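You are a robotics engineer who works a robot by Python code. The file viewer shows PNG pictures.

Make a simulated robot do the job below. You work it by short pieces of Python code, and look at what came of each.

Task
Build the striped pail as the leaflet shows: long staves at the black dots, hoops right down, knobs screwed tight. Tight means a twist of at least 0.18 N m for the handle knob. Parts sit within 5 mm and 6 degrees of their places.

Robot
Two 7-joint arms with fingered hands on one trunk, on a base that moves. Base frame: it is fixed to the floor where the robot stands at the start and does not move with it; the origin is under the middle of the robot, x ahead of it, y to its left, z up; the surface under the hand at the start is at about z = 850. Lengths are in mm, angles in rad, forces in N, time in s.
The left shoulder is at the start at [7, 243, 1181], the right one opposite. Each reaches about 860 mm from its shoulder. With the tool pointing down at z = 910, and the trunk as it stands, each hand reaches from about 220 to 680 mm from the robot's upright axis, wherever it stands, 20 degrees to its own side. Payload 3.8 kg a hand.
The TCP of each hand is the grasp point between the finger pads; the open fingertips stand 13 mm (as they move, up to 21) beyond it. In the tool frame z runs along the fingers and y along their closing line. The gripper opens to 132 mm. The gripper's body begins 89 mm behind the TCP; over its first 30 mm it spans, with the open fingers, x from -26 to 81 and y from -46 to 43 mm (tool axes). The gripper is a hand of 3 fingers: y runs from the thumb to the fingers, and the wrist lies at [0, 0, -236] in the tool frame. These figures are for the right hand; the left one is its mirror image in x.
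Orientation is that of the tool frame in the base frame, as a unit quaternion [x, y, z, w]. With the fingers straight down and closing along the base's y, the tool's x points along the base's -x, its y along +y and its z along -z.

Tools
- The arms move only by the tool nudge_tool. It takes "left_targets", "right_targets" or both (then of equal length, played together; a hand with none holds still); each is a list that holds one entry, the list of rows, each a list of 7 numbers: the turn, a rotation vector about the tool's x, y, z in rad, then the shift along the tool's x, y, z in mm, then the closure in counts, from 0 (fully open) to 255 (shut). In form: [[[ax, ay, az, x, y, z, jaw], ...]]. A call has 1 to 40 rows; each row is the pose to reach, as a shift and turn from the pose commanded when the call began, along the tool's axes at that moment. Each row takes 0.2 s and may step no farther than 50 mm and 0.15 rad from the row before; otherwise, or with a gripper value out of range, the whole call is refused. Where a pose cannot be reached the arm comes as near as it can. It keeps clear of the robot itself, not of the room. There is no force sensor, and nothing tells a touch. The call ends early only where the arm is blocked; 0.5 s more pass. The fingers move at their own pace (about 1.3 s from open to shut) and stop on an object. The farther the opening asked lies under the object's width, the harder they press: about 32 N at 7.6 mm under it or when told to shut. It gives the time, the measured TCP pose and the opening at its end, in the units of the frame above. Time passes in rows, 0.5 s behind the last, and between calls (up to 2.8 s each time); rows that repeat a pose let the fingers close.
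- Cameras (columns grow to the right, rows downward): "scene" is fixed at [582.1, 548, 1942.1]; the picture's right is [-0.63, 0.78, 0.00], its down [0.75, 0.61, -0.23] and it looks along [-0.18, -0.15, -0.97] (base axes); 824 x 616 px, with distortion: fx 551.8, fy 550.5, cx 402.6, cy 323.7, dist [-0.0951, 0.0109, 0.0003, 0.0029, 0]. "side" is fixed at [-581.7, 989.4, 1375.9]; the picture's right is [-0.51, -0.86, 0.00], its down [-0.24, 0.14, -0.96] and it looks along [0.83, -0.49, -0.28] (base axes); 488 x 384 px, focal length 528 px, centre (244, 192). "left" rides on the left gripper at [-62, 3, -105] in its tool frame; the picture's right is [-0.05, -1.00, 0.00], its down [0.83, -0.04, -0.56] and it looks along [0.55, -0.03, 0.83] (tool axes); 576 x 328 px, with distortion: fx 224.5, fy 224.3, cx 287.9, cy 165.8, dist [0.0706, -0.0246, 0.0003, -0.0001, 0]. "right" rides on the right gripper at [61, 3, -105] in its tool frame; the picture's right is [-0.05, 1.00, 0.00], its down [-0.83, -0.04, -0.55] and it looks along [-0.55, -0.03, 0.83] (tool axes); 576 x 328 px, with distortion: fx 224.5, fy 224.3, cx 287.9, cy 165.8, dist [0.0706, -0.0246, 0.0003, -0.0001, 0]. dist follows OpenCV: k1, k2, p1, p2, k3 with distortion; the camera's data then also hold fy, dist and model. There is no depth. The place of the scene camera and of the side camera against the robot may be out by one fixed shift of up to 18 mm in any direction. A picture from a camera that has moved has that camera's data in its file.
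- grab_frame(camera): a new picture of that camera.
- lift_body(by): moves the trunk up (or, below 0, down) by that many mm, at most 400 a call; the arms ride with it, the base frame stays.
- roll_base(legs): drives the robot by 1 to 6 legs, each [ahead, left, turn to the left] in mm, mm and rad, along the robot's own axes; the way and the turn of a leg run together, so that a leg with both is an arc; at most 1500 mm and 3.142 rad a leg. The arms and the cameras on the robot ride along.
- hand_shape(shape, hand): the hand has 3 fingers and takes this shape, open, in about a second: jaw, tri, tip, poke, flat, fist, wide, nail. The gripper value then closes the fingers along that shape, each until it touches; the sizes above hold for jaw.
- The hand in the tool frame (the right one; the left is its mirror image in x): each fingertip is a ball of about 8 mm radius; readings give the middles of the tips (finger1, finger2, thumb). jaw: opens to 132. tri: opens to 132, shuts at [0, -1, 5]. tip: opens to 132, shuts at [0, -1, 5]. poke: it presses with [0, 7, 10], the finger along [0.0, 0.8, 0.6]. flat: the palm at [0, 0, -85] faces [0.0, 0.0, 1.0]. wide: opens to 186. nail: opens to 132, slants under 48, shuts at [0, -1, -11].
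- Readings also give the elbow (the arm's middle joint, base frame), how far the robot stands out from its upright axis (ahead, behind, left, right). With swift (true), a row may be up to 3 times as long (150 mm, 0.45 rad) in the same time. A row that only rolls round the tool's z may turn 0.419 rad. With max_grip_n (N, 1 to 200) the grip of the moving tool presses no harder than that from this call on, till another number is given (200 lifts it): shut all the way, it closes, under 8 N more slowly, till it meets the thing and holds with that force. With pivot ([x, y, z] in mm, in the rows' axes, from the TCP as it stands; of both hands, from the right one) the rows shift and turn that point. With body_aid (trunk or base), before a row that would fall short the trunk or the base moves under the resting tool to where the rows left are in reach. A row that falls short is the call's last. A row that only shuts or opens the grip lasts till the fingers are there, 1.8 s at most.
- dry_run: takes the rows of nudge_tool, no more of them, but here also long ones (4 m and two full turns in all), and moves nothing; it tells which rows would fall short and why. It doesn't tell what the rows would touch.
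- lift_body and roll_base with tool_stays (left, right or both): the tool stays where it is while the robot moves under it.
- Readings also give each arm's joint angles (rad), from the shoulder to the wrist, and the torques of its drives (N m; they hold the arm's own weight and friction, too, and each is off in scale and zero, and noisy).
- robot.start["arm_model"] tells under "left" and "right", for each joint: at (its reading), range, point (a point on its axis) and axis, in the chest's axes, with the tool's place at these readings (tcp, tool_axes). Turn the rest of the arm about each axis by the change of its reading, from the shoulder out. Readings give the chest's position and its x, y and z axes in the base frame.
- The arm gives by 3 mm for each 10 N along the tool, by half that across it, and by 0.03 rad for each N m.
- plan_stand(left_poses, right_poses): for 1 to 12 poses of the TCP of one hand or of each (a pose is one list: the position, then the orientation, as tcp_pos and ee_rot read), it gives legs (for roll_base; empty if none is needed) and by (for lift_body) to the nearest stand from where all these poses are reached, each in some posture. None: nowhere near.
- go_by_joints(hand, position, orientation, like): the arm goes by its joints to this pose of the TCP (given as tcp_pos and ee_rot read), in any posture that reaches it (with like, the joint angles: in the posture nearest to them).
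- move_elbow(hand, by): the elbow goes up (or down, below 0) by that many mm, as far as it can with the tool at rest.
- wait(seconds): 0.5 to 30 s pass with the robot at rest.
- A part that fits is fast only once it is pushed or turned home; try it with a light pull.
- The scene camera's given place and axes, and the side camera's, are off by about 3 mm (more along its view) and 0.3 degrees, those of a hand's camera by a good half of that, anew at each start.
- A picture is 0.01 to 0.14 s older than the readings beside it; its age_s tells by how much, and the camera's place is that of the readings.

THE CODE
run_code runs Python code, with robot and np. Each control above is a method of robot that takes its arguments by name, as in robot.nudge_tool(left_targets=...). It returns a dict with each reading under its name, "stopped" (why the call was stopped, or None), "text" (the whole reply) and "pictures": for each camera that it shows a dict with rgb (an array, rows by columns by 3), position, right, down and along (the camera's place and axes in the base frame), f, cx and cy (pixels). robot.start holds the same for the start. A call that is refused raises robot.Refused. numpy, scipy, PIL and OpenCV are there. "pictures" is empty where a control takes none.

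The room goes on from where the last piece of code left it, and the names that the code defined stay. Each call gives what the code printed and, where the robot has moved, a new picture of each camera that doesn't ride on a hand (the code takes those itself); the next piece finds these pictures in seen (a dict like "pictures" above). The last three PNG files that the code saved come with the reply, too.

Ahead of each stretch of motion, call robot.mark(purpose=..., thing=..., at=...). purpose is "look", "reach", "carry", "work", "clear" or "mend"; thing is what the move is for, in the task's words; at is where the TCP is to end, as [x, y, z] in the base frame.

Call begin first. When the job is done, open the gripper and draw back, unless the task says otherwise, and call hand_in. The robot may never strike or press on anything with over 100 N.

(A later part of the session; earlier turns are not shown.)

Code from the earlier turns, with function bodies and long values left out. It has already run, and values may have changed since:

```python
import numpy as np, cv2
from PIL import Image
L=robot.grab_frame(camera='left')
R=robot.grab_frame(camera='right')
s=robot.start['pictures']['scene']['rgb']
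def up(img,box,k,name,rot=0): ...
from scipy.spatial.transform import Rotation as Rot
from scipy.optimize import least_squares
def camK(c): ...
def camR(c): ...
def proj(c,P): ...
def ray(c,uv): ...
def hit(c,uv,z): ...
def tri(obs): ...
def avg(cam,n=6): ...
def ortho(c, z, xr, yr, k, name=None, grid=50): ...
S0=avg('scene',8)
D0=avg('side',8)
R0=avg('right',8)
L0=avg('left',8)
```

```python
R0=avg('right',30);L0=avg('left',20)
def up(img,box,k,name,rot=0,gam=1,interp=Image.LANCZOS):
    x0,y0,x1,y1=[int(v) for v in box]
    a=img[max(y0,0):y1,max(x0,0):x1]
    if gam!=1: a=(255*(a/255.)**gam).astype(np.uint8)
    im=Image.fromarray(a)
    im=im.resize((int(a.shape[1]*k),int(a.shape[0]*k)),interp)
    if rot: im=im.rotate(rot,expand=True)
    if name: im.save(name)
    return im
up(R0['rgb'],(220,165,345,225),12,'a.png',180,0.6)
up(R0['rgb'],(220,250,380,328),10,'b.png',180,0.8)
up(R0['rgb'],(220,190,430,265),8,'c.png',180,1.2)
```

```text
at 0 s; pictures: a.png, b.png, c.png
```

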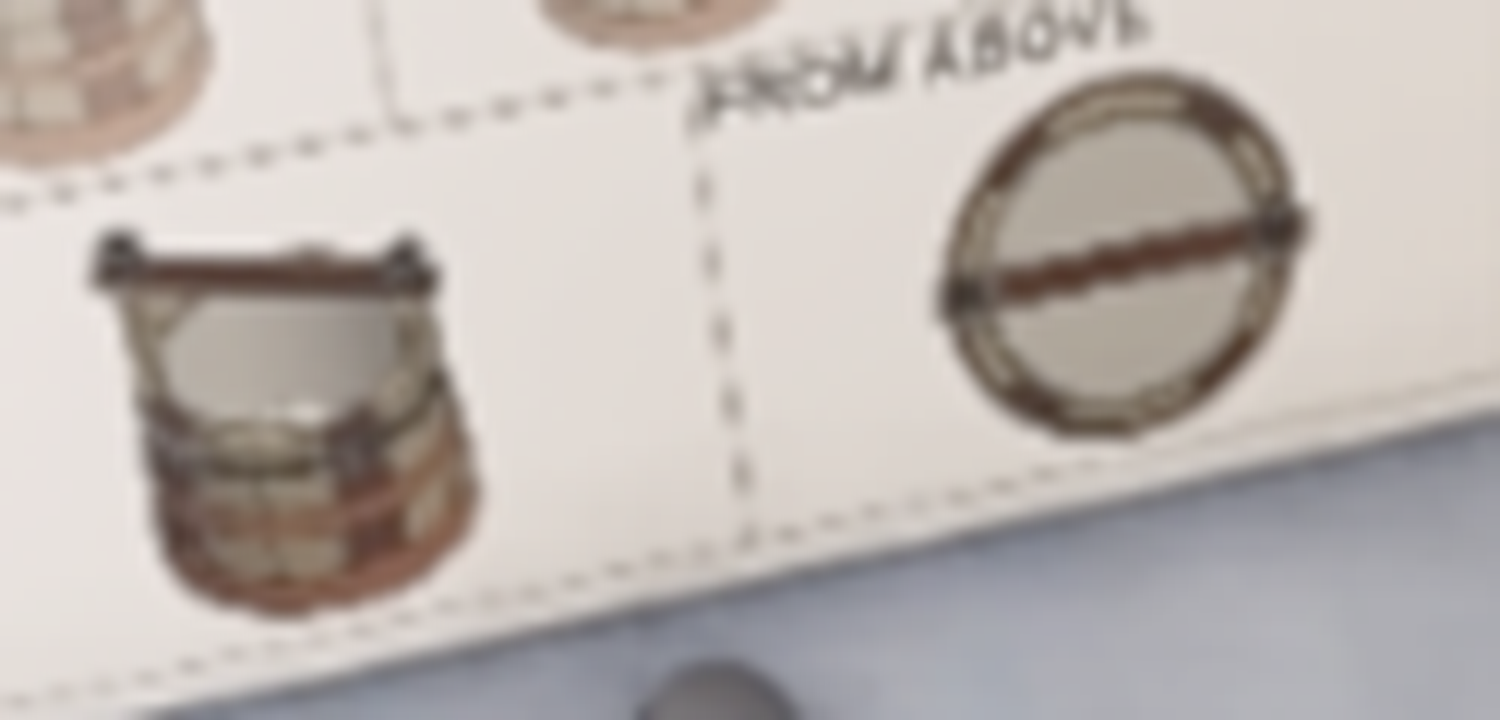

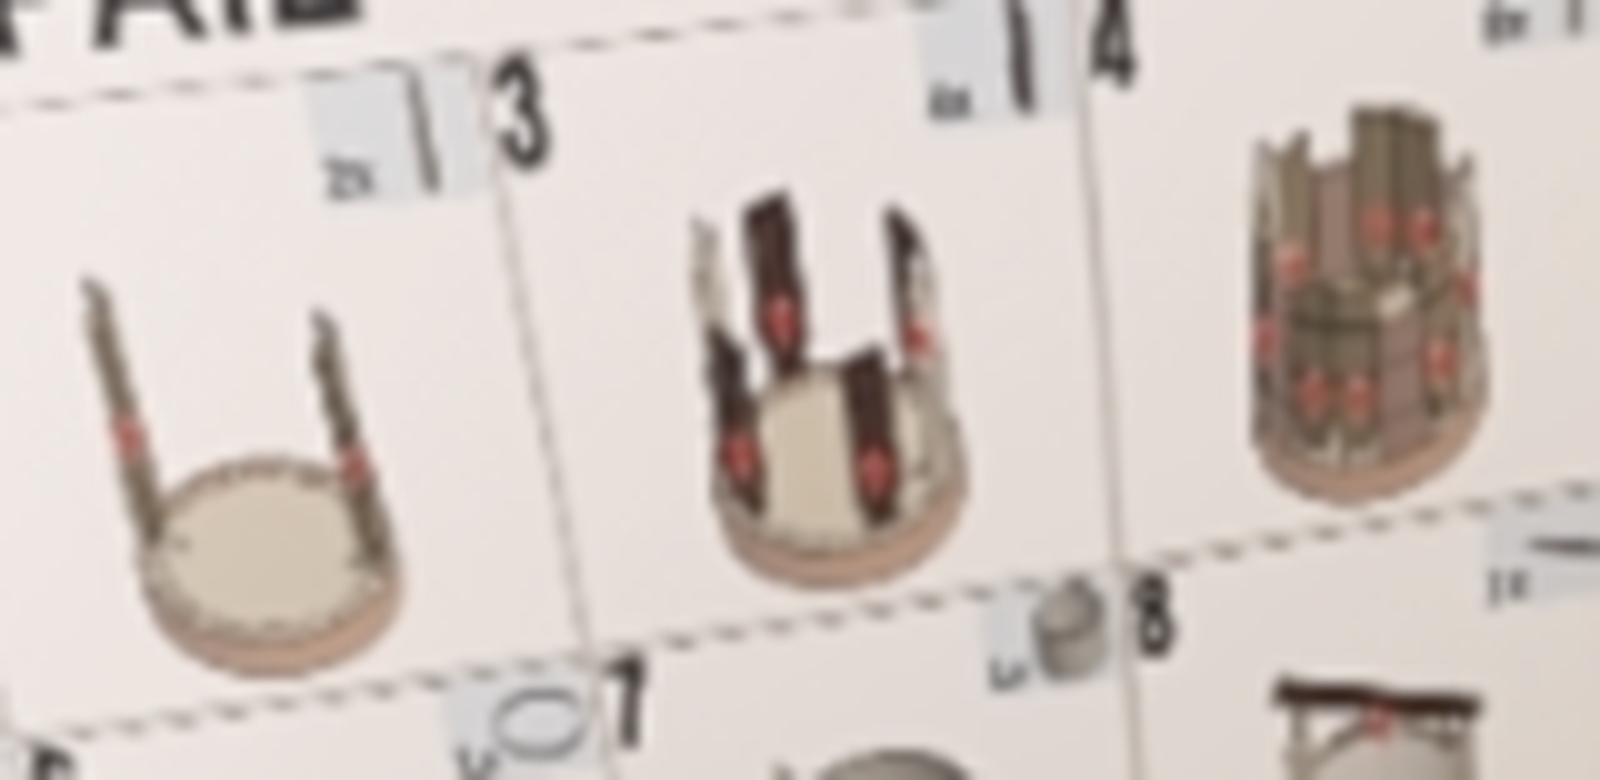

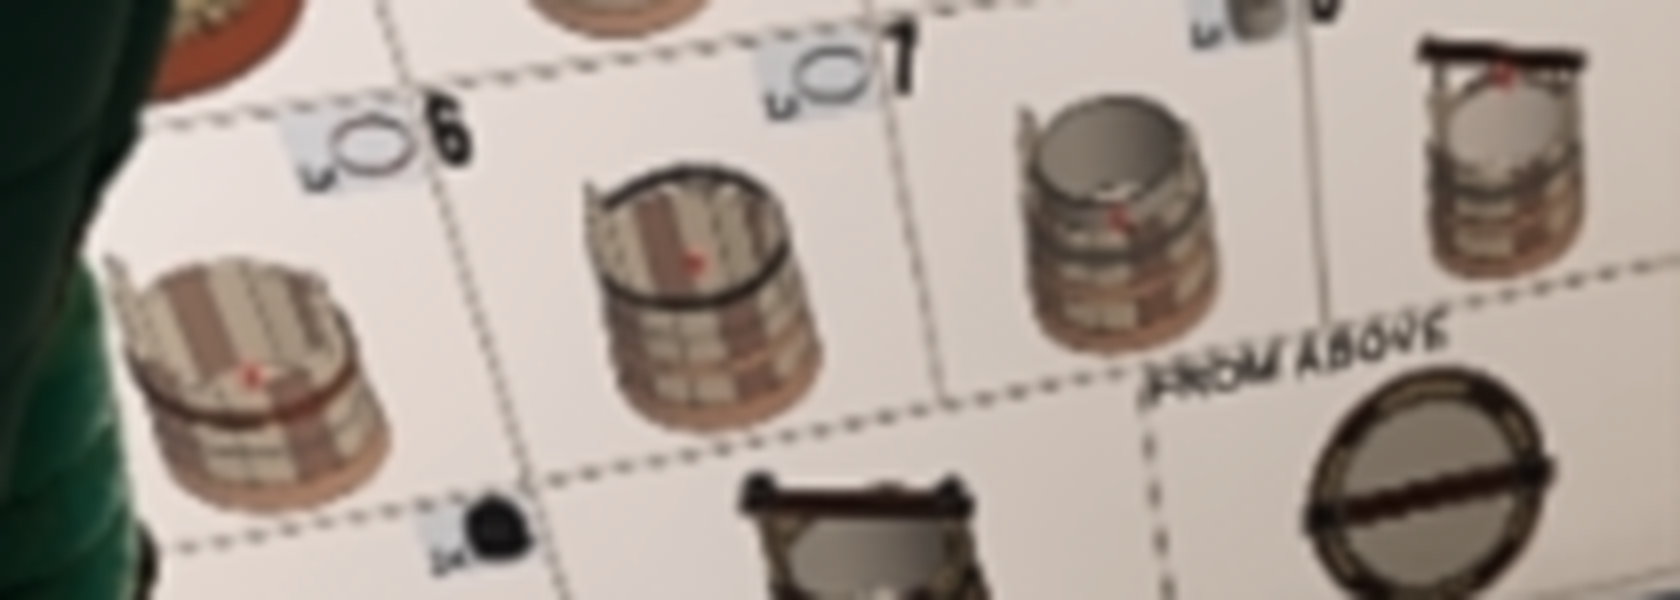

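```python
def zoom(c,box,k,name=None,pts=None,lines=None,gam=1,step=10,interp=cv2.INTER_CUBIC):
    x0,y0,x1,y1=[int(v) for v in box]
    img=c['rgb']
    if gam!=1: img=(255*(img/255.)**gam).astype(np.uint8)
    M=np.array([[k,0,-x0*k],[0,k,-y0*k]],float)
    im=cv2.warpAffine(img,M,(int((x1-x0)*k),int((y1-y0)*k)),flags=interp)
    f=lambda p:(int(round((p[0]-x0)*k*16)),int(round((p[1]-y0)*k*16)))
    if step:
        for x in range((x0//step+1)*step,x1,step):
            cv2.line(im,(int((x-x0)*k),0),(int((x-x0)*k),8),(0,255,0),1); cv2.putText(im,str(x),(int((x-x0)*k)-12,20),0,.4,(0,255,0),1)
        for y in range((y0//step+1)*step,y1,step):
            cv2.line(im,(0,int((y-y0)*k)),(8,int((y-y0)*k)),(0,255,0),1); cv2.putText(im,str(y),(10,int((y-y0)*k)+4),0,.4,(0,255,0),1)
    for ln in (lines or []):
        uv=proj(c,ln)
        for a,b in zip(uv[:-1],uv[1:]):
            if a[0]>-5e3 and b[0]>-5e3: cv2.line(im,f(a),f(b),(0,255,255),1,cv2.LINE_AA,4)
    if pts is not None:
        for p in proj(c,np.array(pts,float).reshape(-1,3)): cv2.circle(im,f(p),40,(255,0,255),-1,cv2.LINE_AA,4)
    if name: Image.fromarray(im).save(name)
    return im
zoom(D0,(115,175,285,325),8,'a.png',gam=.75)
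zoom(S0,(390,275,570,435),8,'b.png',gam=.8)
zoom(R0,(300,0,470,140),8,'c.png',gam=1.3)
```

```text
at 0 s; pictures: a.png, b.png, c.png
```

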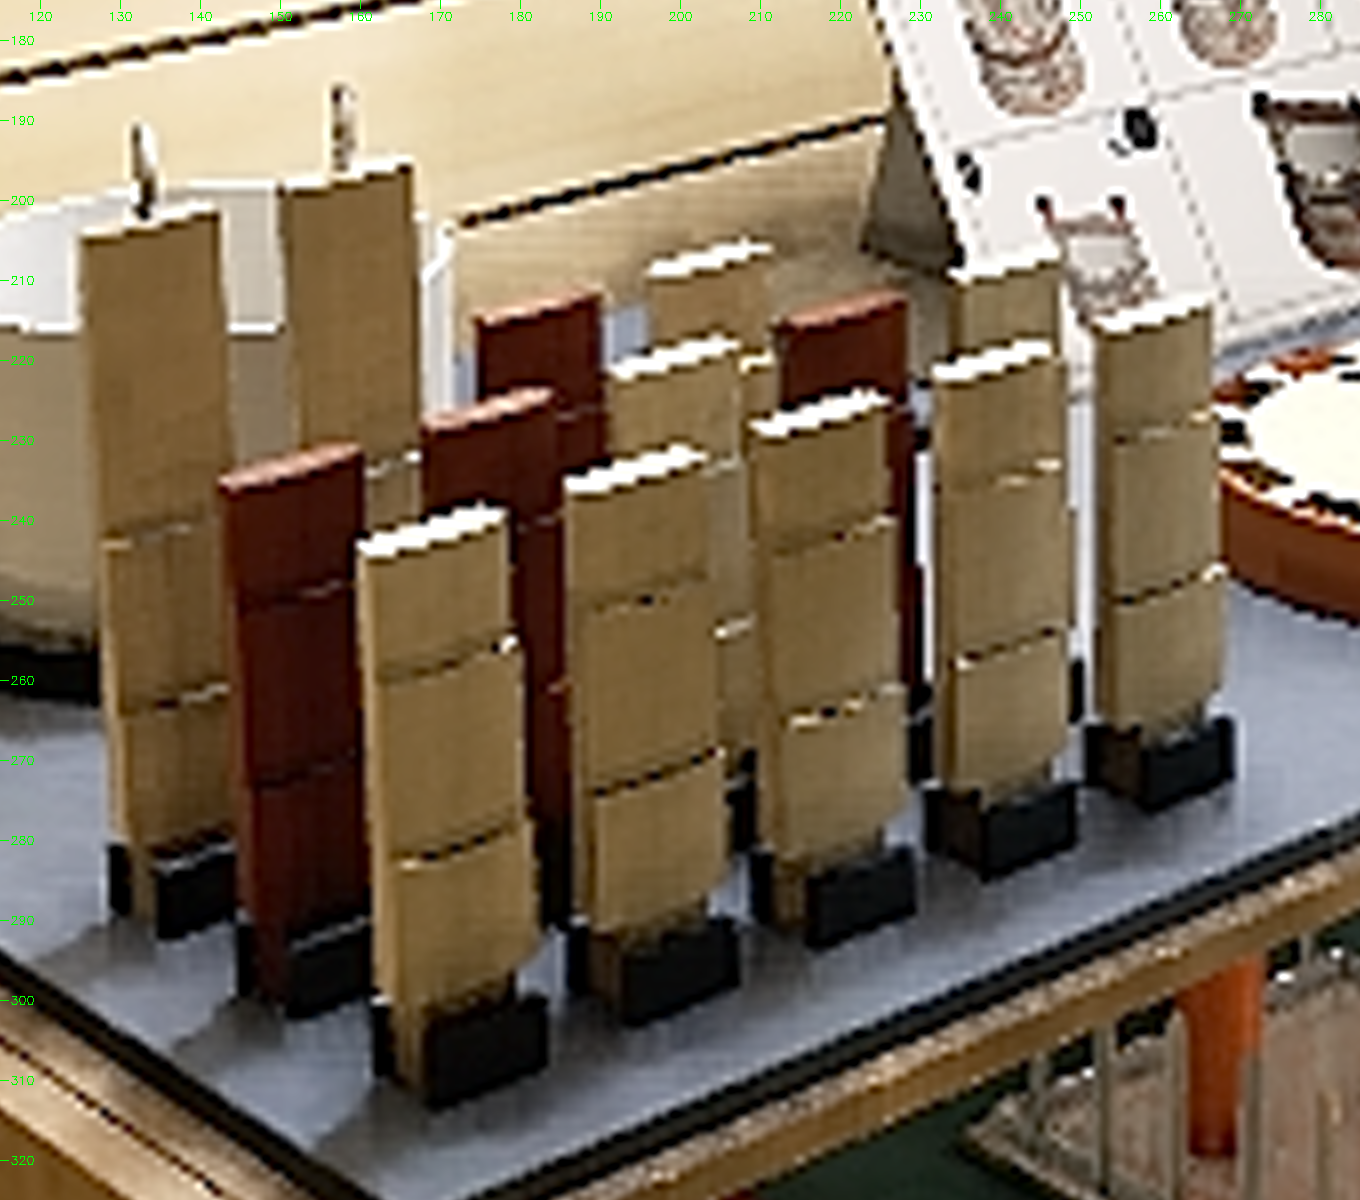

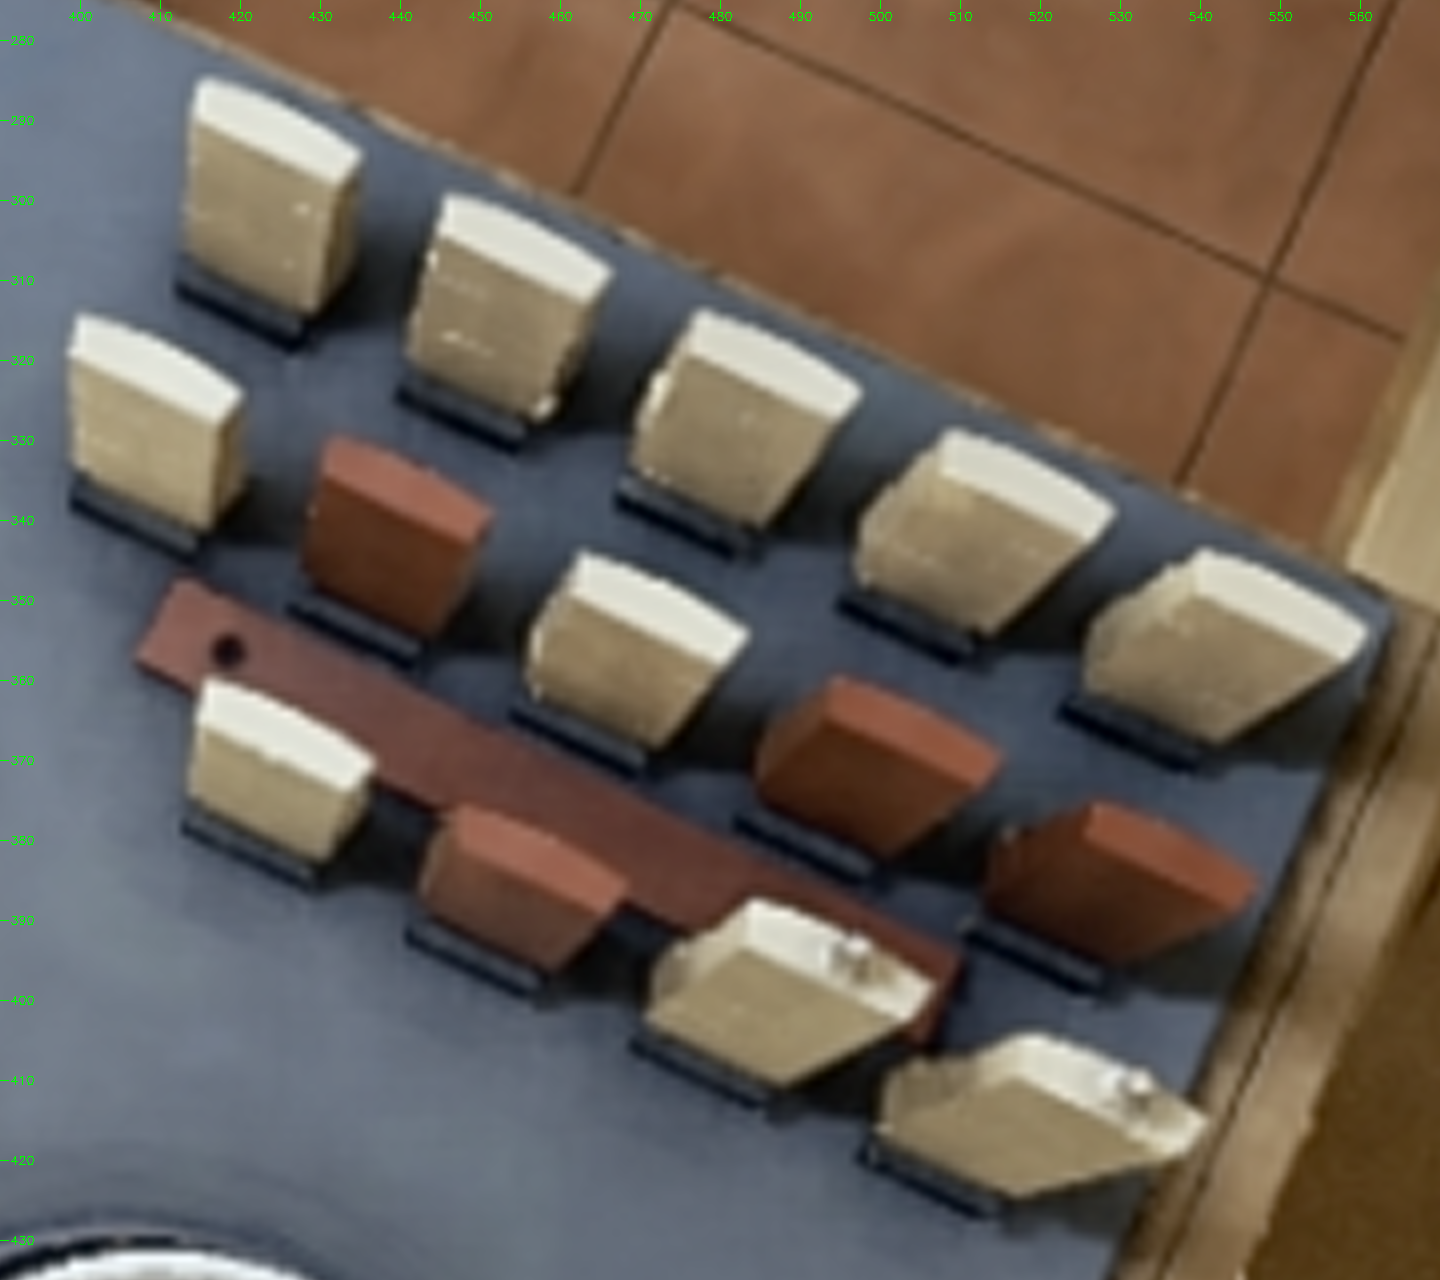

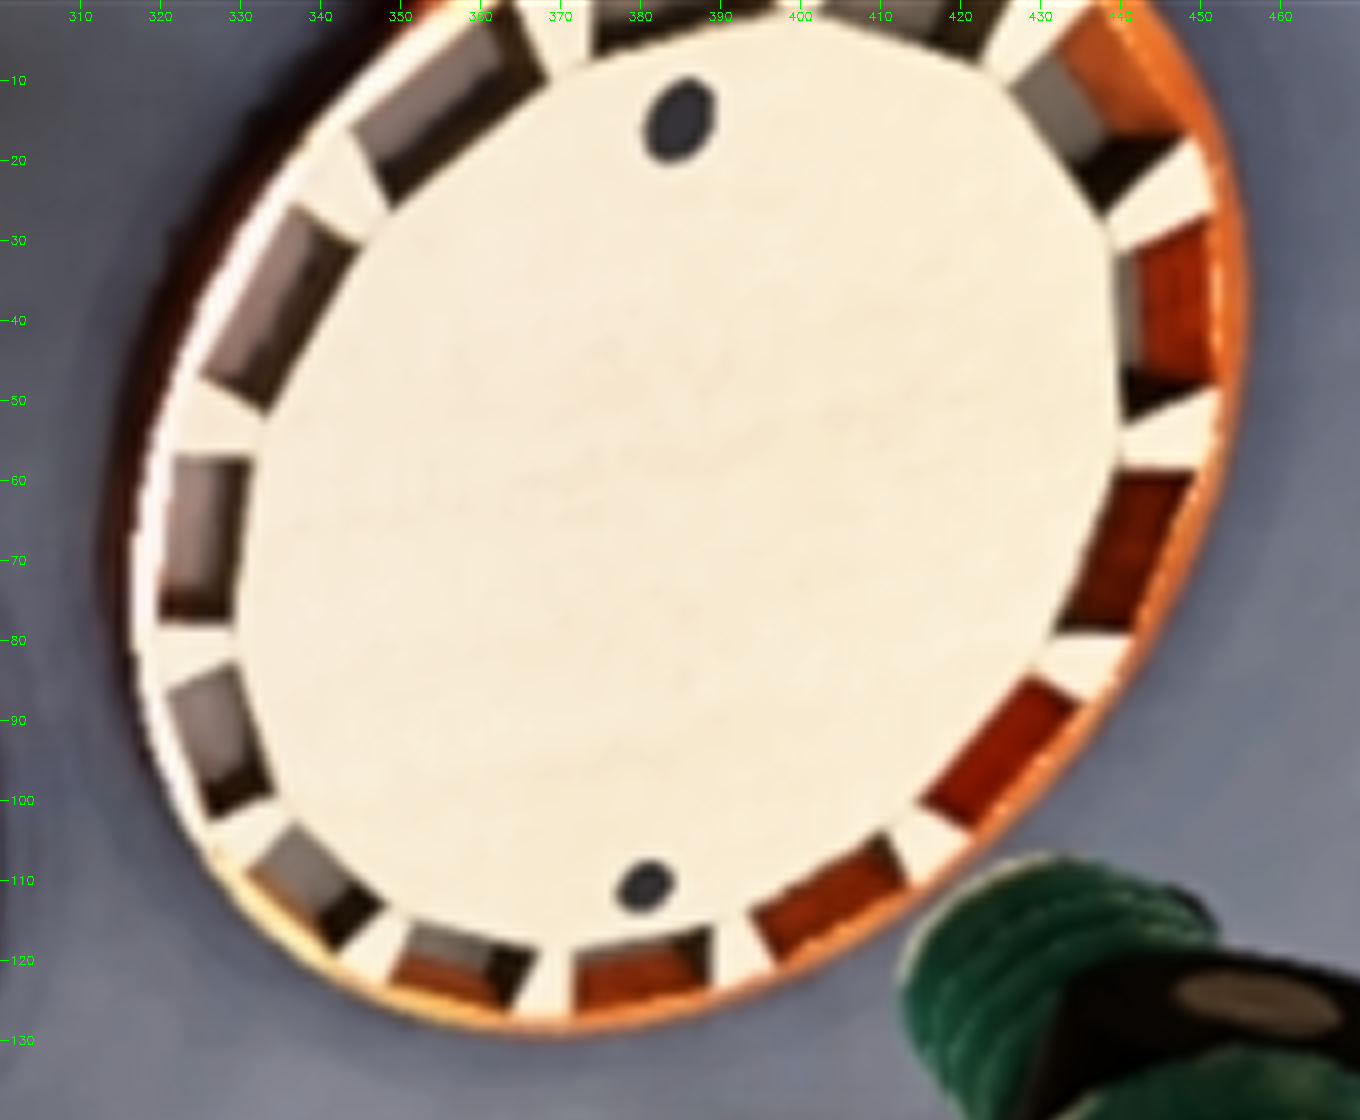

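```python
zoom(S0,(150,165,370,345),6.5,'a.png',gam=.9)
zoom(L0,(40,0,480,100),3.6,'b.png',gam=1,step=20)
zoom(D0,(255,190,430,275),9,'c.png',gam=.9)
```

```text
at 0 s; pictures: a.png, b.png, c.png
```

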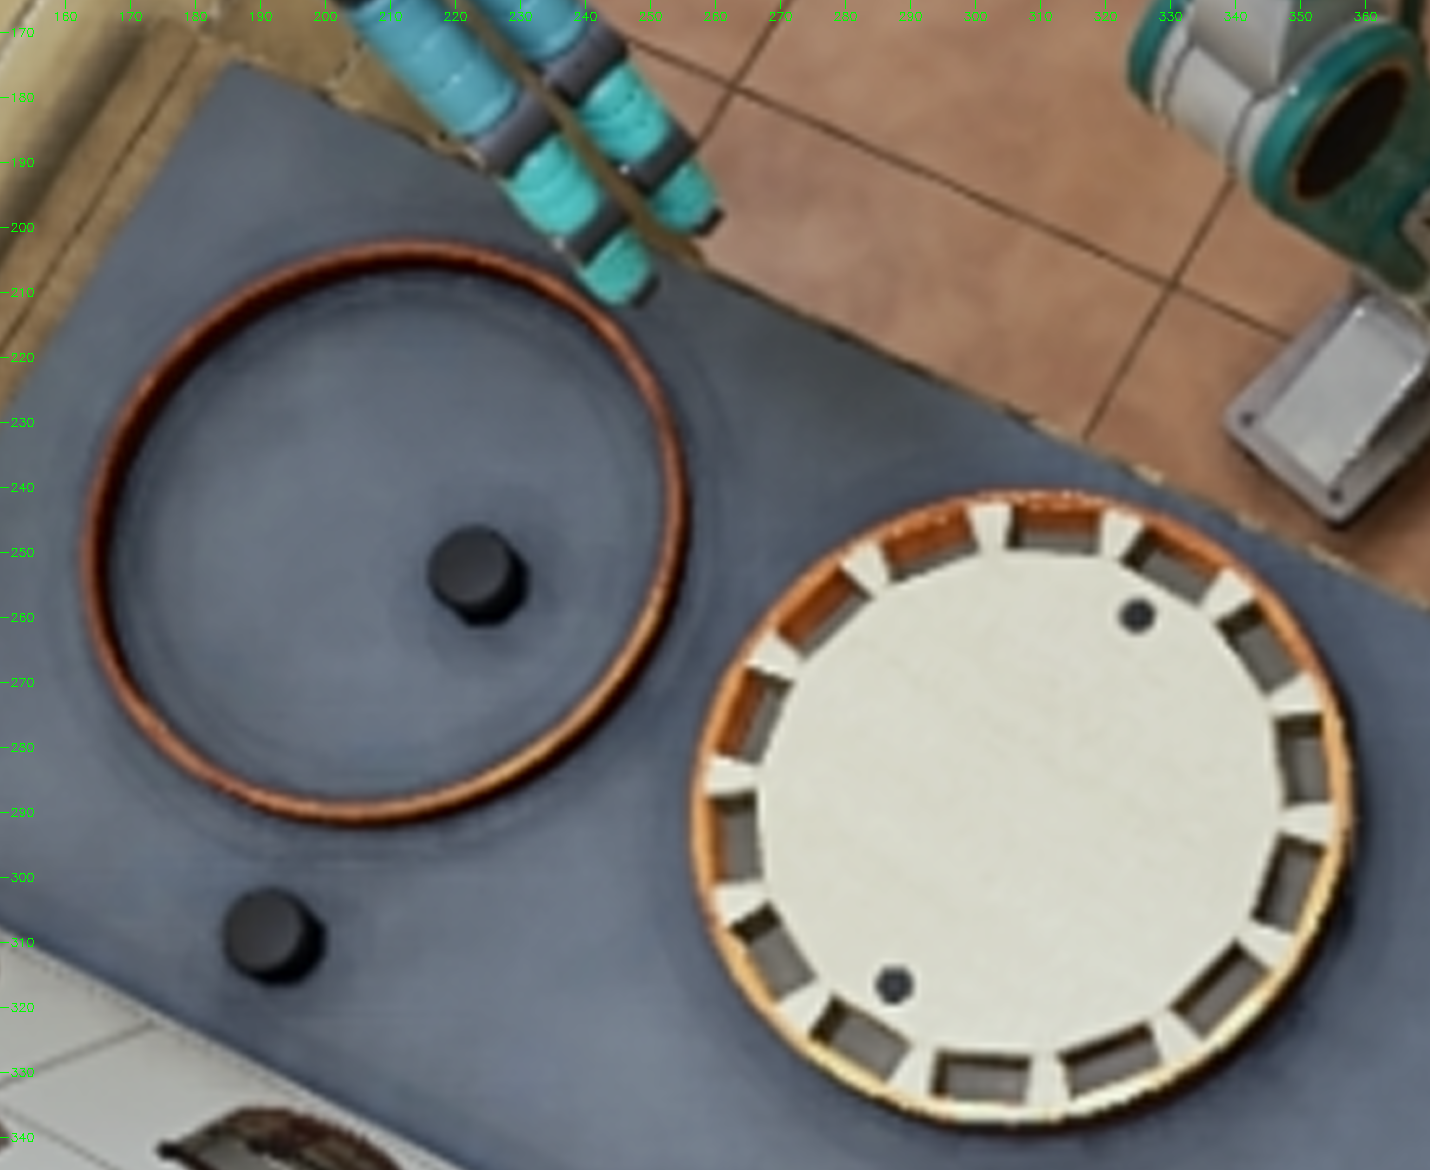

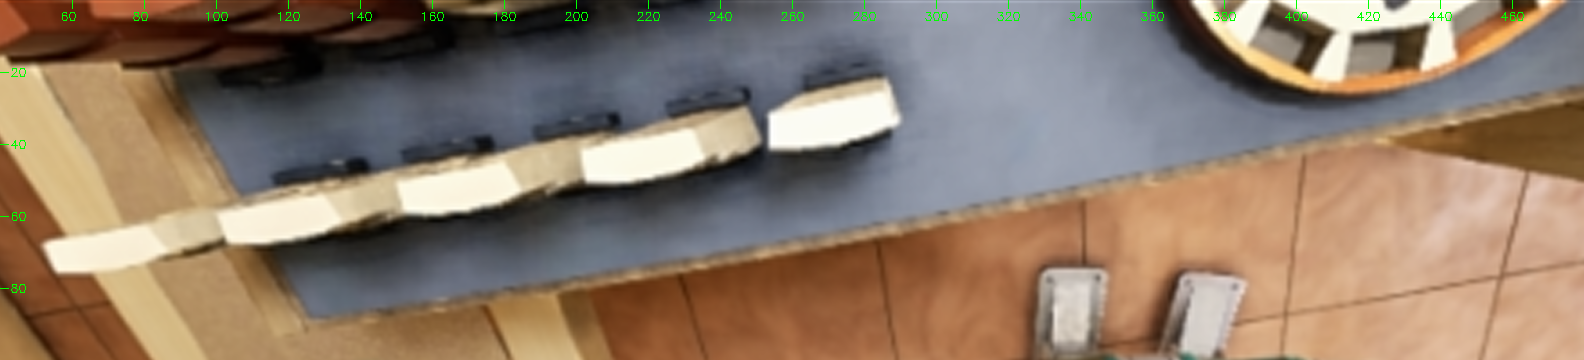

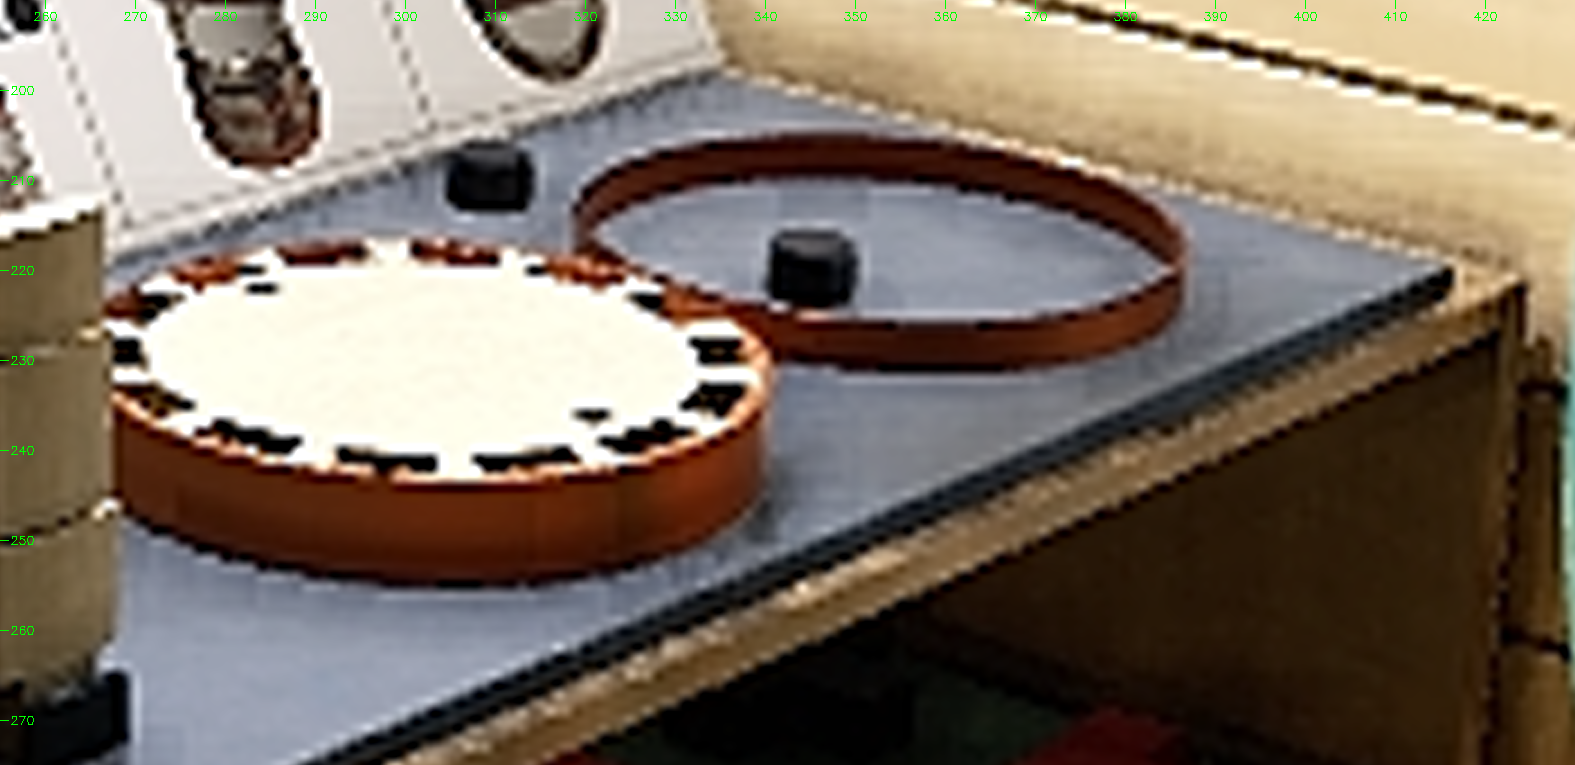

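```python
cams={'S':S0,'D':D0,'R':R0,'L':L0}
obs={
'dotA':{'R':(385.0,15.0),'S':(324.8,259.7),'D':(320.8,236.1)},
'dotB':{'R':(380.6,110.8),'S':(287.5,316.5),'D':(284,222.1)},
'matNR':{'R':(134,54.5),'S':(185.5,174.5),'D':(416,219.7)},
'matNL':{'L':(125.8,88.3),'S':(564,351)},
'p7a':{'L':(414.8,9.7),'S':(335,258.3)},
'p7b':{'L':(436,7.2),'S':(322.8,251.5),'R':(374,7.5)},
'F1o+':{'L':(253.5,41.5),'S':(435.3,294.3),'D':(253,217)},
'F1o-':{'L':(290,34.5),'S':(415,284.5),'D':(266.3,213.3)},
'F2o+':{'L':(202.5,50.8),'S':(466.5,309),'D':(233,223)},
'F2o-':{'L':(235.5,44.5),'S':(445.8,299),'D':(246.5,219.3)},
'F2i+':{'L':(201,41.7),'S':(463,313.2)},
'F2i-':{'L':(232.5,35.8),'S':(444.3,304)},
'F5o+':{'L':(55.5,75.5),'S':(561,354.5),'D':(161.5,245)},
'K1':{'R':(263,103),'S':(222.8,252.2),'D':(345.2,217)},
'K2':{'R':(285,162.5),'S':(190.5,307.5),'D':(309.3,207.3)},
'studA':{'S':(532.3,410.5),'D':(132.6,190.5)},
'studB':{'S':(497,394),'D':(157.6,185.6)},
'LAo+':{'S':(541,415.5),'D':(126.3,204.5)},
'LAo-':{'S':(518,404),'D':(142.3,201.3)},
'LBo+':{'S':(507,398.5),'D':(151,199)},
'LBo-':{'S':(484,387.2),'D':(166.4,195.8)},
}
def adj(c,p):
    c=dict(c); M=Rot.from_rotvec(p[3:6]).as_matrix(); Rm=camR(c)@M.T
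    c['right'],c['down'],c['along']=Rm; c['position']=c['position']+p[:3]; return c
names=list(obs); P0=np.array([tri([(cams[k],np.array(v)) for k,v in obs[n].items()])[0] for n in names])
sg={'S':(10,.004),'D':(10,.004),'R':(1.5,.002),'L':(1.5,.002)}
def res(x):
    cs={k:adj(cams[k],x[6*i:6*i+6]) for i,k in enumerate('SDRL')}
    P=x[24:].reshape(-1,3); r=[]
    for n,p in zip(names,P):
        for k,v in obs[n].items(): r+=list((proj(cs[k],p)-v)/.4)
    for i,k in enumerate('SDRL'): r+=list(x[6*i:6*i+3]/sg[k][0])+list(x[6*i+3:6*i+6]/sg[k][1])
    return np.array(r)
o=least_squares(res,np.r_[np.zeros(24),P0.ravel()],loss='soft_l1',x_scale='jac')
np.set_printoptions(precision=3,suppress=True,linewidth=160)
print(o.x[:24].reshape(4,6)); print(np.sqrt(np.mean(o.fun**2)))
PP=dict(zip(names,o.x[24:].reshape(-1,3)))
cs={k:adj(cams[k],o.x[6*i:6*i+6]) for i,k in enumerate('SDRL')}
for n in names: print(n,PP[n].round(1),{k:(proj(cs[k],PP[n])-v).round(1).tolist() for k,v in obs[n].items()})
CS=o.x[:6].copy(); CD=o.x[6:12].copy()
```

```text
[[  0.577   2.806 -14.909  -0.001  -0.002  -0.005]
 [ -5.636   0.53   -2.317   0.007   0.      0.001]
 [  0.481   0.006   0.273  -0.     -0.      0.001]
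 [ -0.372  -0.078  -0.031   0.      0.001  -0.001]]
0.4914055193025424
dotA [387.3 191.2 891.4] {'R': [-0.1, 0.1], 'S': [0.2, -0.2], 'D': [-0.1, 0.0]}
dotB [522.3 210.7 891.7] {'R': [-0.0, -0.2], 'S': [-0.2, -0.0], 'D': [-0.3, -0.1]}
matNR [ 422.5 -195.4  853.4] {'R': [-0.1, 0.1], 'S': [0.2, -0.1], 'D': [-0.0, 0.1]}
matNL [232.  672.2 864.5] {'L': [-0.0, 0.2], 'S': [-0.2, 0.2]}
p7a [373.8 206.8 895.8] {'L': [0.0, 0.0], 'S': [0.0, 0.1]}
p7b [377.7 175.5 889.7] {'L': [-0.0, 0.0], 'S': [-0.5, 0.2], 'R': [0.1, -0.1]}
F1o+ [335.3 422.4 999.6] {'L': [0.0, -0.0], 'S': [0.2, 0.1], 'D': [0.3, -0.1]}
F1o- [344.  382.2 998.4] {'L': [-0.3, 0.1], 'S': [-0.6, 0.1], 'D': [0.4, -0.0]}
F2o+ [ 322.5  480.6 1000.4] {'L': [-0.0, 0.0], 'S': [-0.1, -0.1], 'D': [-0.1, 0.0]}
F2o- [331.1 442.5 999.5] {'L': [0.3, 0.1], 'S': [0.2, 0.5], 'D': [-0.1, -0.2]}
F2i+ [331.5 480.9 999.5] {'L': [0.1, -0.2], 'S': [0.3, -0.2]}
F2i- [ 339.4  445.3 1000. ] {'L': [0.0, -0.0], 'S': [0.1, -0.0]}
F5o+ [ 284.3  655.8 1001. ] {'L': [-0.1, -0.1], 'S': [0.0, -0.3], 'D': [-0.0, 0.1]}
K1 [503.6   8.2 874.2] {'R': [0.2, 0.1], 'S': [-0.2, -0.3], 'D': [-0.0, 0.3]}
K2 [631.4  39.2 874.5] {'R': [-0.1, 0.1], 'S': [0.2, 0.1], 'D': [0.1, -0.1]}
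studA [ 408.8  663.4 1078. ] {'S': [0.0, 0.0], 'D': [0.0, -0.0]}
studB [ 422.   605.5 1076.5] {'S': [-0.1, -0.2], 'D': [-0.4, 0.0]}
LAo+ [ 401.4  681.7 1053.4] {'S': [-0.1, -0.2], 'D': [-0.4, -0.0]}
LAo- [ 409.5  643.4 1051.7] {'S': [0.1, 0.2], 'D': [0.4, -0.0]}
LBo+ [ 413.4  624.  1052.4] {'S': [-0.0, -0.0], 'D': [-0.0, 0.0]}
LBo- [ 421.8  585.2 1051.1] {'S': [0.1, 0.2], 'D': [0.4, -0.0]}
at 0 s; pictures: none, as the robot has not moved
```

```python
Sc=adj(S0,CS); Dc=adj(D0,CD)
zoom(Sc,(0,0,420,330),3.5,'a.png',step=20,gam=.8)
zoom(R0,(0,0,576,328),2.6,'b.png',step=20)
zoom(Dc,(220,0,400,150),8,'c.png',gam=.6)
```

```text
at 0 s; pictures: a.png, b.png, c.png
```

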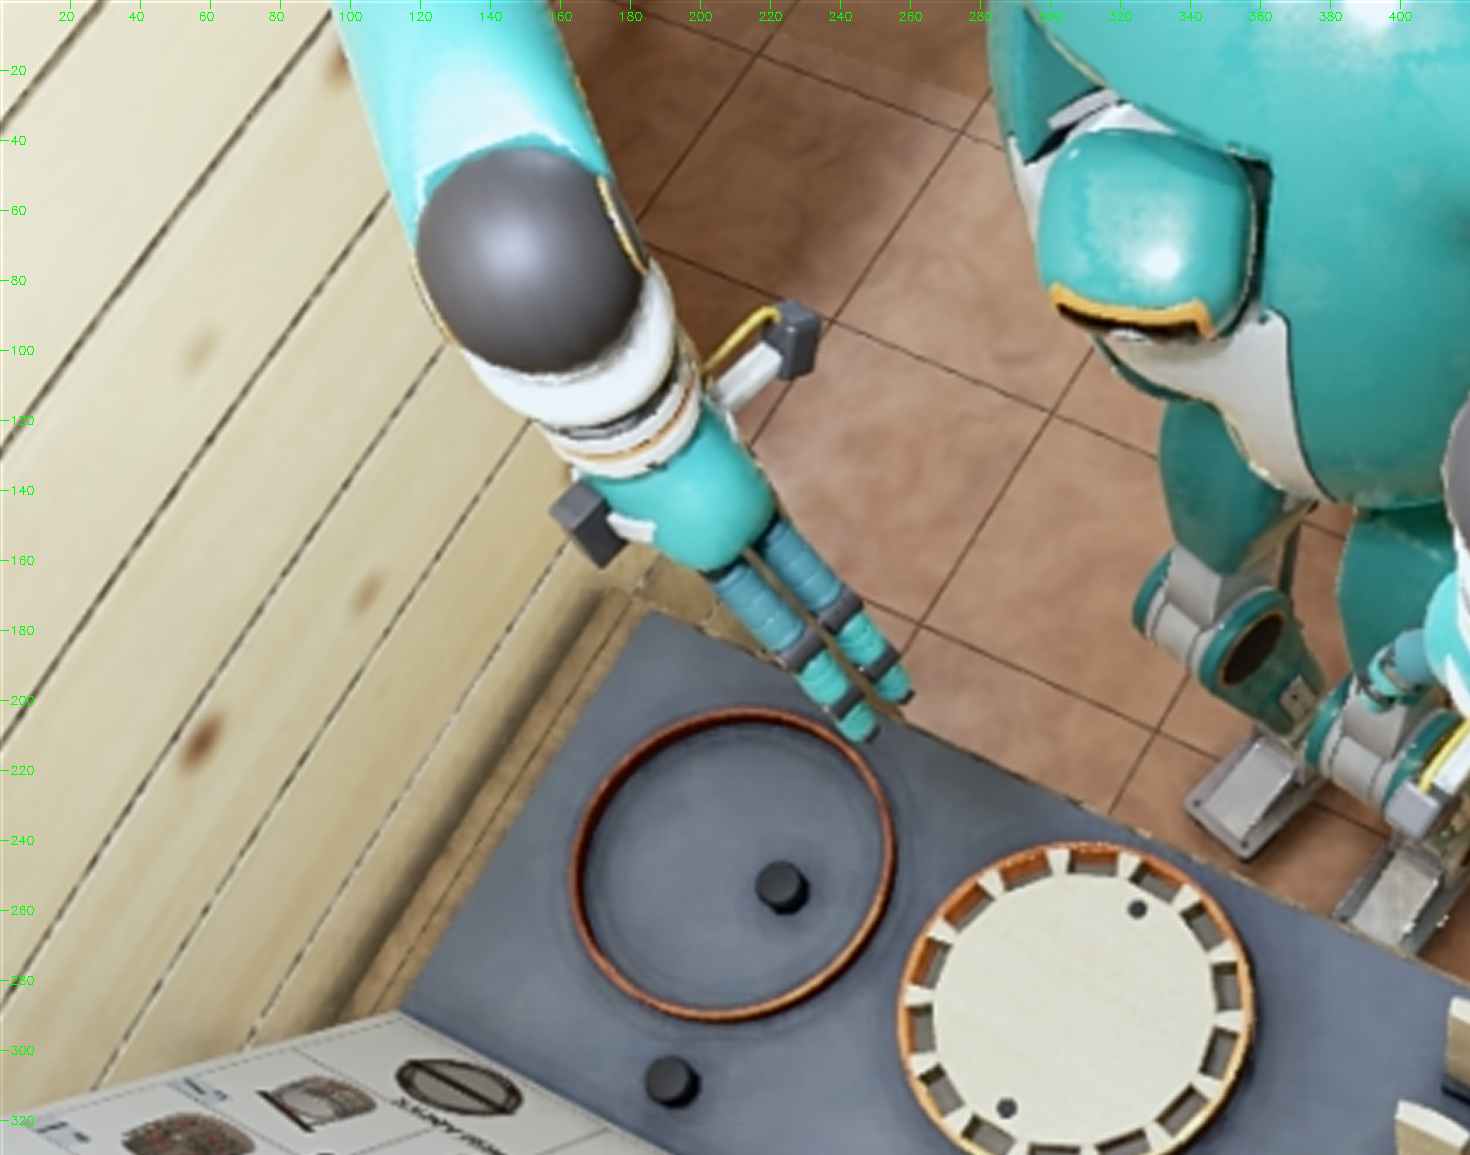

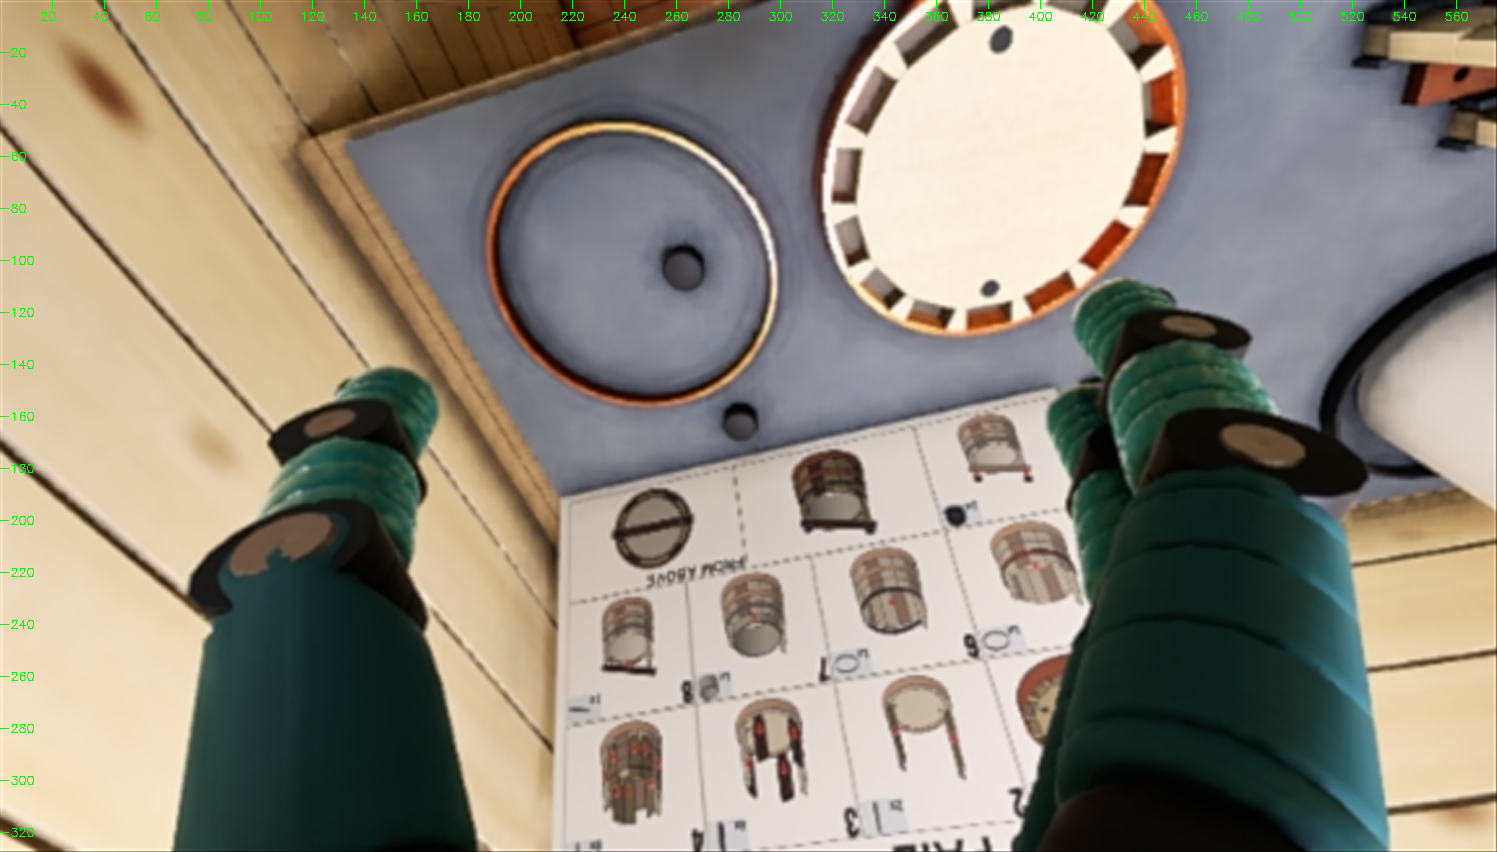

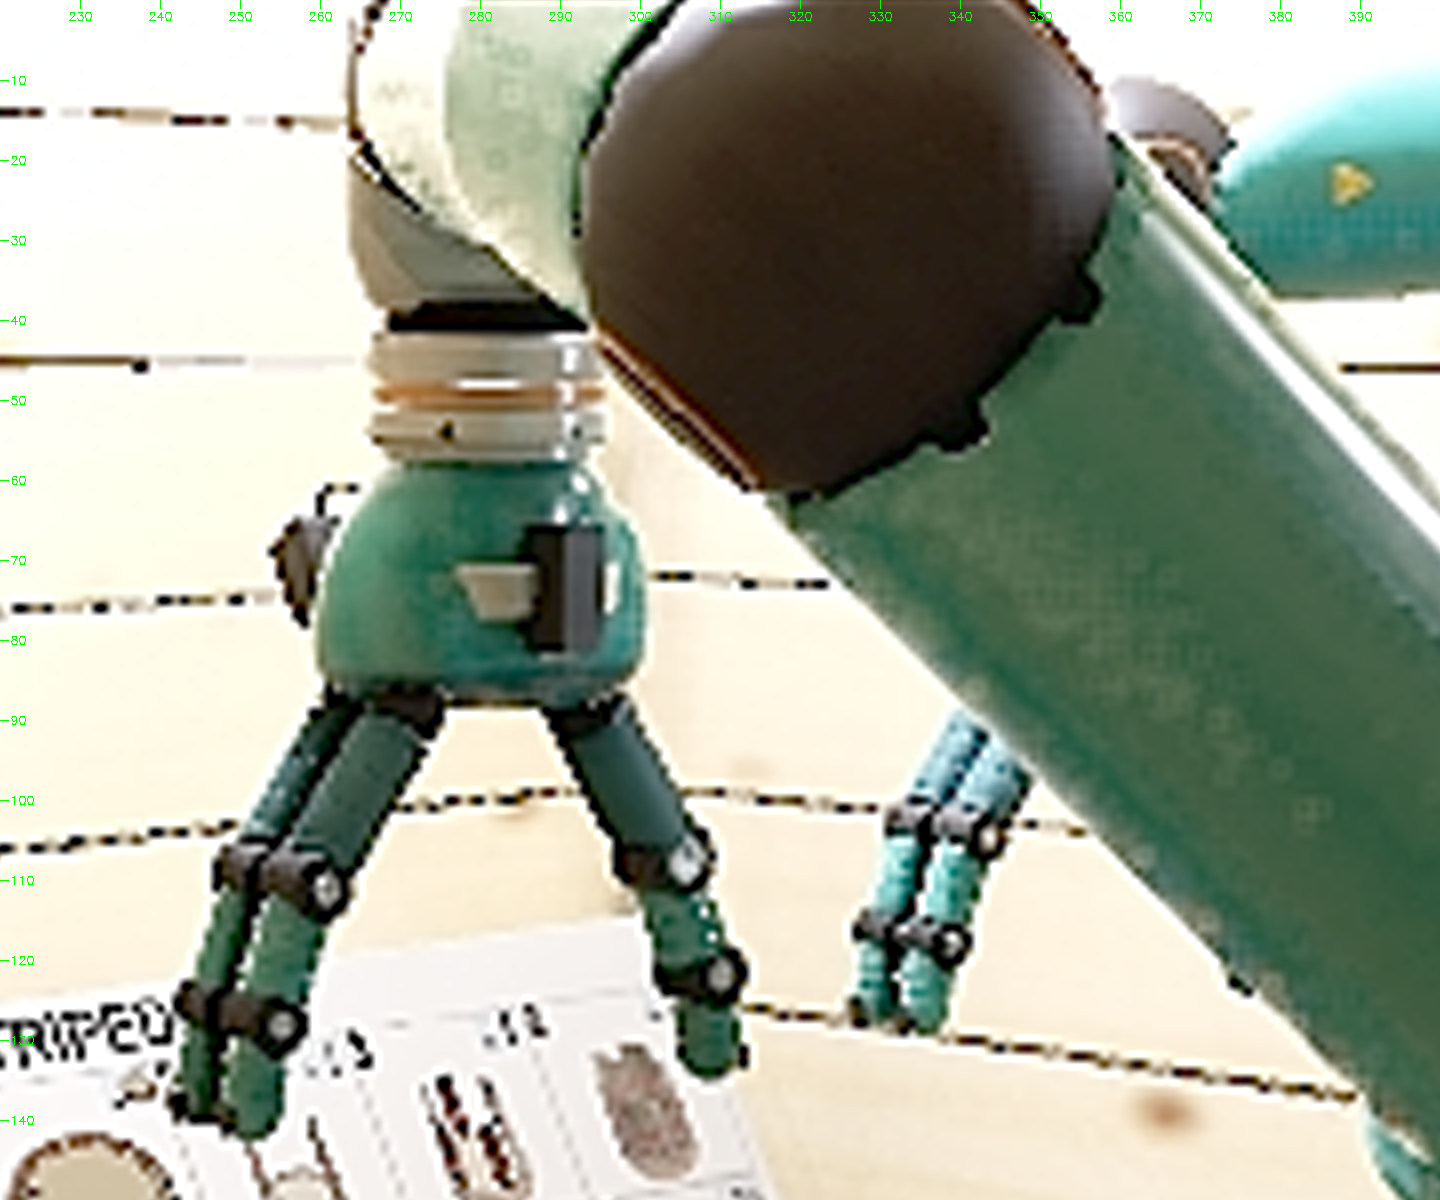

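```python
print(tri([(Sc,np.array([58,212.])),(R0,np.array([40,34.]))]))
print(tri([(Sc,np.array([105,169.])),(R0,np.array([80,171.]))]))
print(hit(R0,[[218,0],[223,18]],0), hit(L0,[[425,41],[570,69]],0), hit(Sc,[[205,178],[168,20]],0))
print('feet',hit(L0,[[328,75],[347,75],[368,76],[386,78]],0))
AM=robot.start['arm_model']
def fk(side,q,st):
    m=AM[side]; Rr=np.eye(3); t=np.zeros(3); pts=[]
    for i in range(7):
        a=np.array(m['axis'][i]);a/=np.linalg.norm(a);p=np.array(m['point'][i])
        pts.append(Rr@p+t)
        Ri=Rot.from_rotvec(a*(q[i]-m['at'][i])).as_matrix()
        t=Rr@(p-Ri@p)+t; Rr=Rr@Ri
    C=np.array(st['chest axes']).T; c=np.array(st['chest position'])
    T=np.array(m['tool_axes']).T
    return C@(Rr@np.array(m['tcp'])+t)+c, C@Rr@T, np.array(pts)@C.T+c
st=robot.start
for s in('left','right'):
    p,Rm,pts=fk(s,st[s+'_joint angles'],st); print(p,Rm,pts)
def Rdown(psi):
    return Rot.from_euler('z',psi,degrees=True)*Rot.from_quat([0,1,0,0])
def ik(side,p,Rt,q0,st,w=.02,elbow=None):
    rg=np.array(AM[side]['range']); q0=np.clip(q0,rg[:,0]+1e-3,rg[:,1]-1e-3)
    def f(q):
        a,b,pts=fk(side,q,st)
        r=np.r_[(a-p),300*Rot.from_matrix(b@Rt.as_matrix().T).as_rotvec(),w*100*(q-q0)*[1,1,1,1,1,1,.1]]
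        return r
    o=least_squares(f,q0,bounds=(rg[:,0],rg[:,1]))
    return o.x,np.linalg.norm(o.fun[:6]),fk(side,o.x,st)[2][3]
q0=np.array(st['left_joint angles'])
for p,psi in [((425,606,1035),102.8),((412,663,1035),102.8),((412,663,1100),102.8),((345,402,985),102.8),((543,214,1120),-82),((367,188,1120),98),((455,290,1000),0),((455,112,1000),180)]:
    q=q0.copy(); q[6]=np.radians(psi-63)
    print(p,psi,*ik('left',np.array(p),Rdown(psi),q,st))
```

```text
(array([ 395.89 , 1775.695, 3242.836]), [array([-10058., -10212.]), array([-10040., -10034.])])
(array([ 535.3  , -218.196, 1020.034]), [array([-0.64, -1.02]), array([ 2.28, -0.26])])
[[ 317.964 -249.995    0.   ]
 [ 383.399 -242.698    0.   ]] [[  277.49   -293.947     0.   ]
 [  182.962 -1083.306     0.   ]] [[  258.422  -714.681     0.   ]
 [ -191.245 -1409.578     0.   ]]
feet [[ 103.982  155.477    0.   ]
 [ 108.392   53.683    0.   ]
 [ 107.905  -59.498    0.   ]
 [ 101.505 -158.062    0.   ]]
[ 301.305  381.197 1186.299] [[-1.    -0.001 -0.001]
 [-0.001  1.    -0.   ]
 [ 0.001 -0.    -1.   ]] [[   0.654  173.8   1181.482]
 [   6.196  242.6   1181.512]
 [   4.217  319.899 1239.682]
 [  27.52   494.612 1383.71 ]
 [ 121.272  472.166 1409.49 ]
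 [ 301.574  381.271 1422.644]
 [ 301.555  381.277 1367.632]]
[ 435.353   54.797 1166.519] [[-1.     0.002  0.002]
 [ 0.002  1.     0.001]
 [-0.002  0.001 -1.   ]] [[   0.654 -174.    1181.482]
 [  19.155 -232.802 1212.567]
 [  94.911 -231.176 1272.731]
 [ 277.936 -199.949 1404.338]
 [ 341.648 -124.378 1417.642]
 [ 435.01    54.492 1402.888]
 [ 435.087   54.617 1347.877]]
(425, 606, 1035) 102.8 [ 0.904  1.478 -0.456  1.143 -1.68   1.829  0.092] 0.08049596698889927 [ 142.591  538.952 1198.425]
(412, 663, 1035) 102.8 [ 0.966  1.471 -0.494  0.906 -1.74   1.817 -0.128] 0.11590170224884806 [ 149.708  535.758 1203.481]
(412, 663, 1100) 102.8 [ 1.193  1.465 -0.542  0.798 -1.837  1.954 -0.19 ] 0.15399546542170453 [ 167.718  524.746 1232.275]
(345, 402, 985) 102.8 [-0.41   2.309  0.237  1.987 -1.032  0.988  0.641] 0.027596198900043917 [  99.787  482.934 1372.473]
(543, 214, 1120) -82 [-1.152  2.566  1.541  1.46  -1.174  1.452 -2.333] 77.64918770661059 [ 210.59   430.454 1324.586]
(367, 188, 1120) 98 [-0.722  2.566  1.183  1.862 -0.909  1.393  1.076] 0.15158738634399274 [ 172.519  412.898 1391.174]
(455, 290, 1000) 0 [-1.075  2.566  1.097  1.597 -1.085  1.213 -0.958] 0.15079977663352695 [ 207.691  431.795 1327.678]
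(455, 112, 1000) 180 [-1.152  2.566  1.382  1.899 -1.237  1.124  2.594] 89.34287606295096 [ 211.614  432.07  1320.314]
at 0 s; pictures: none, as the robot has not moved
```

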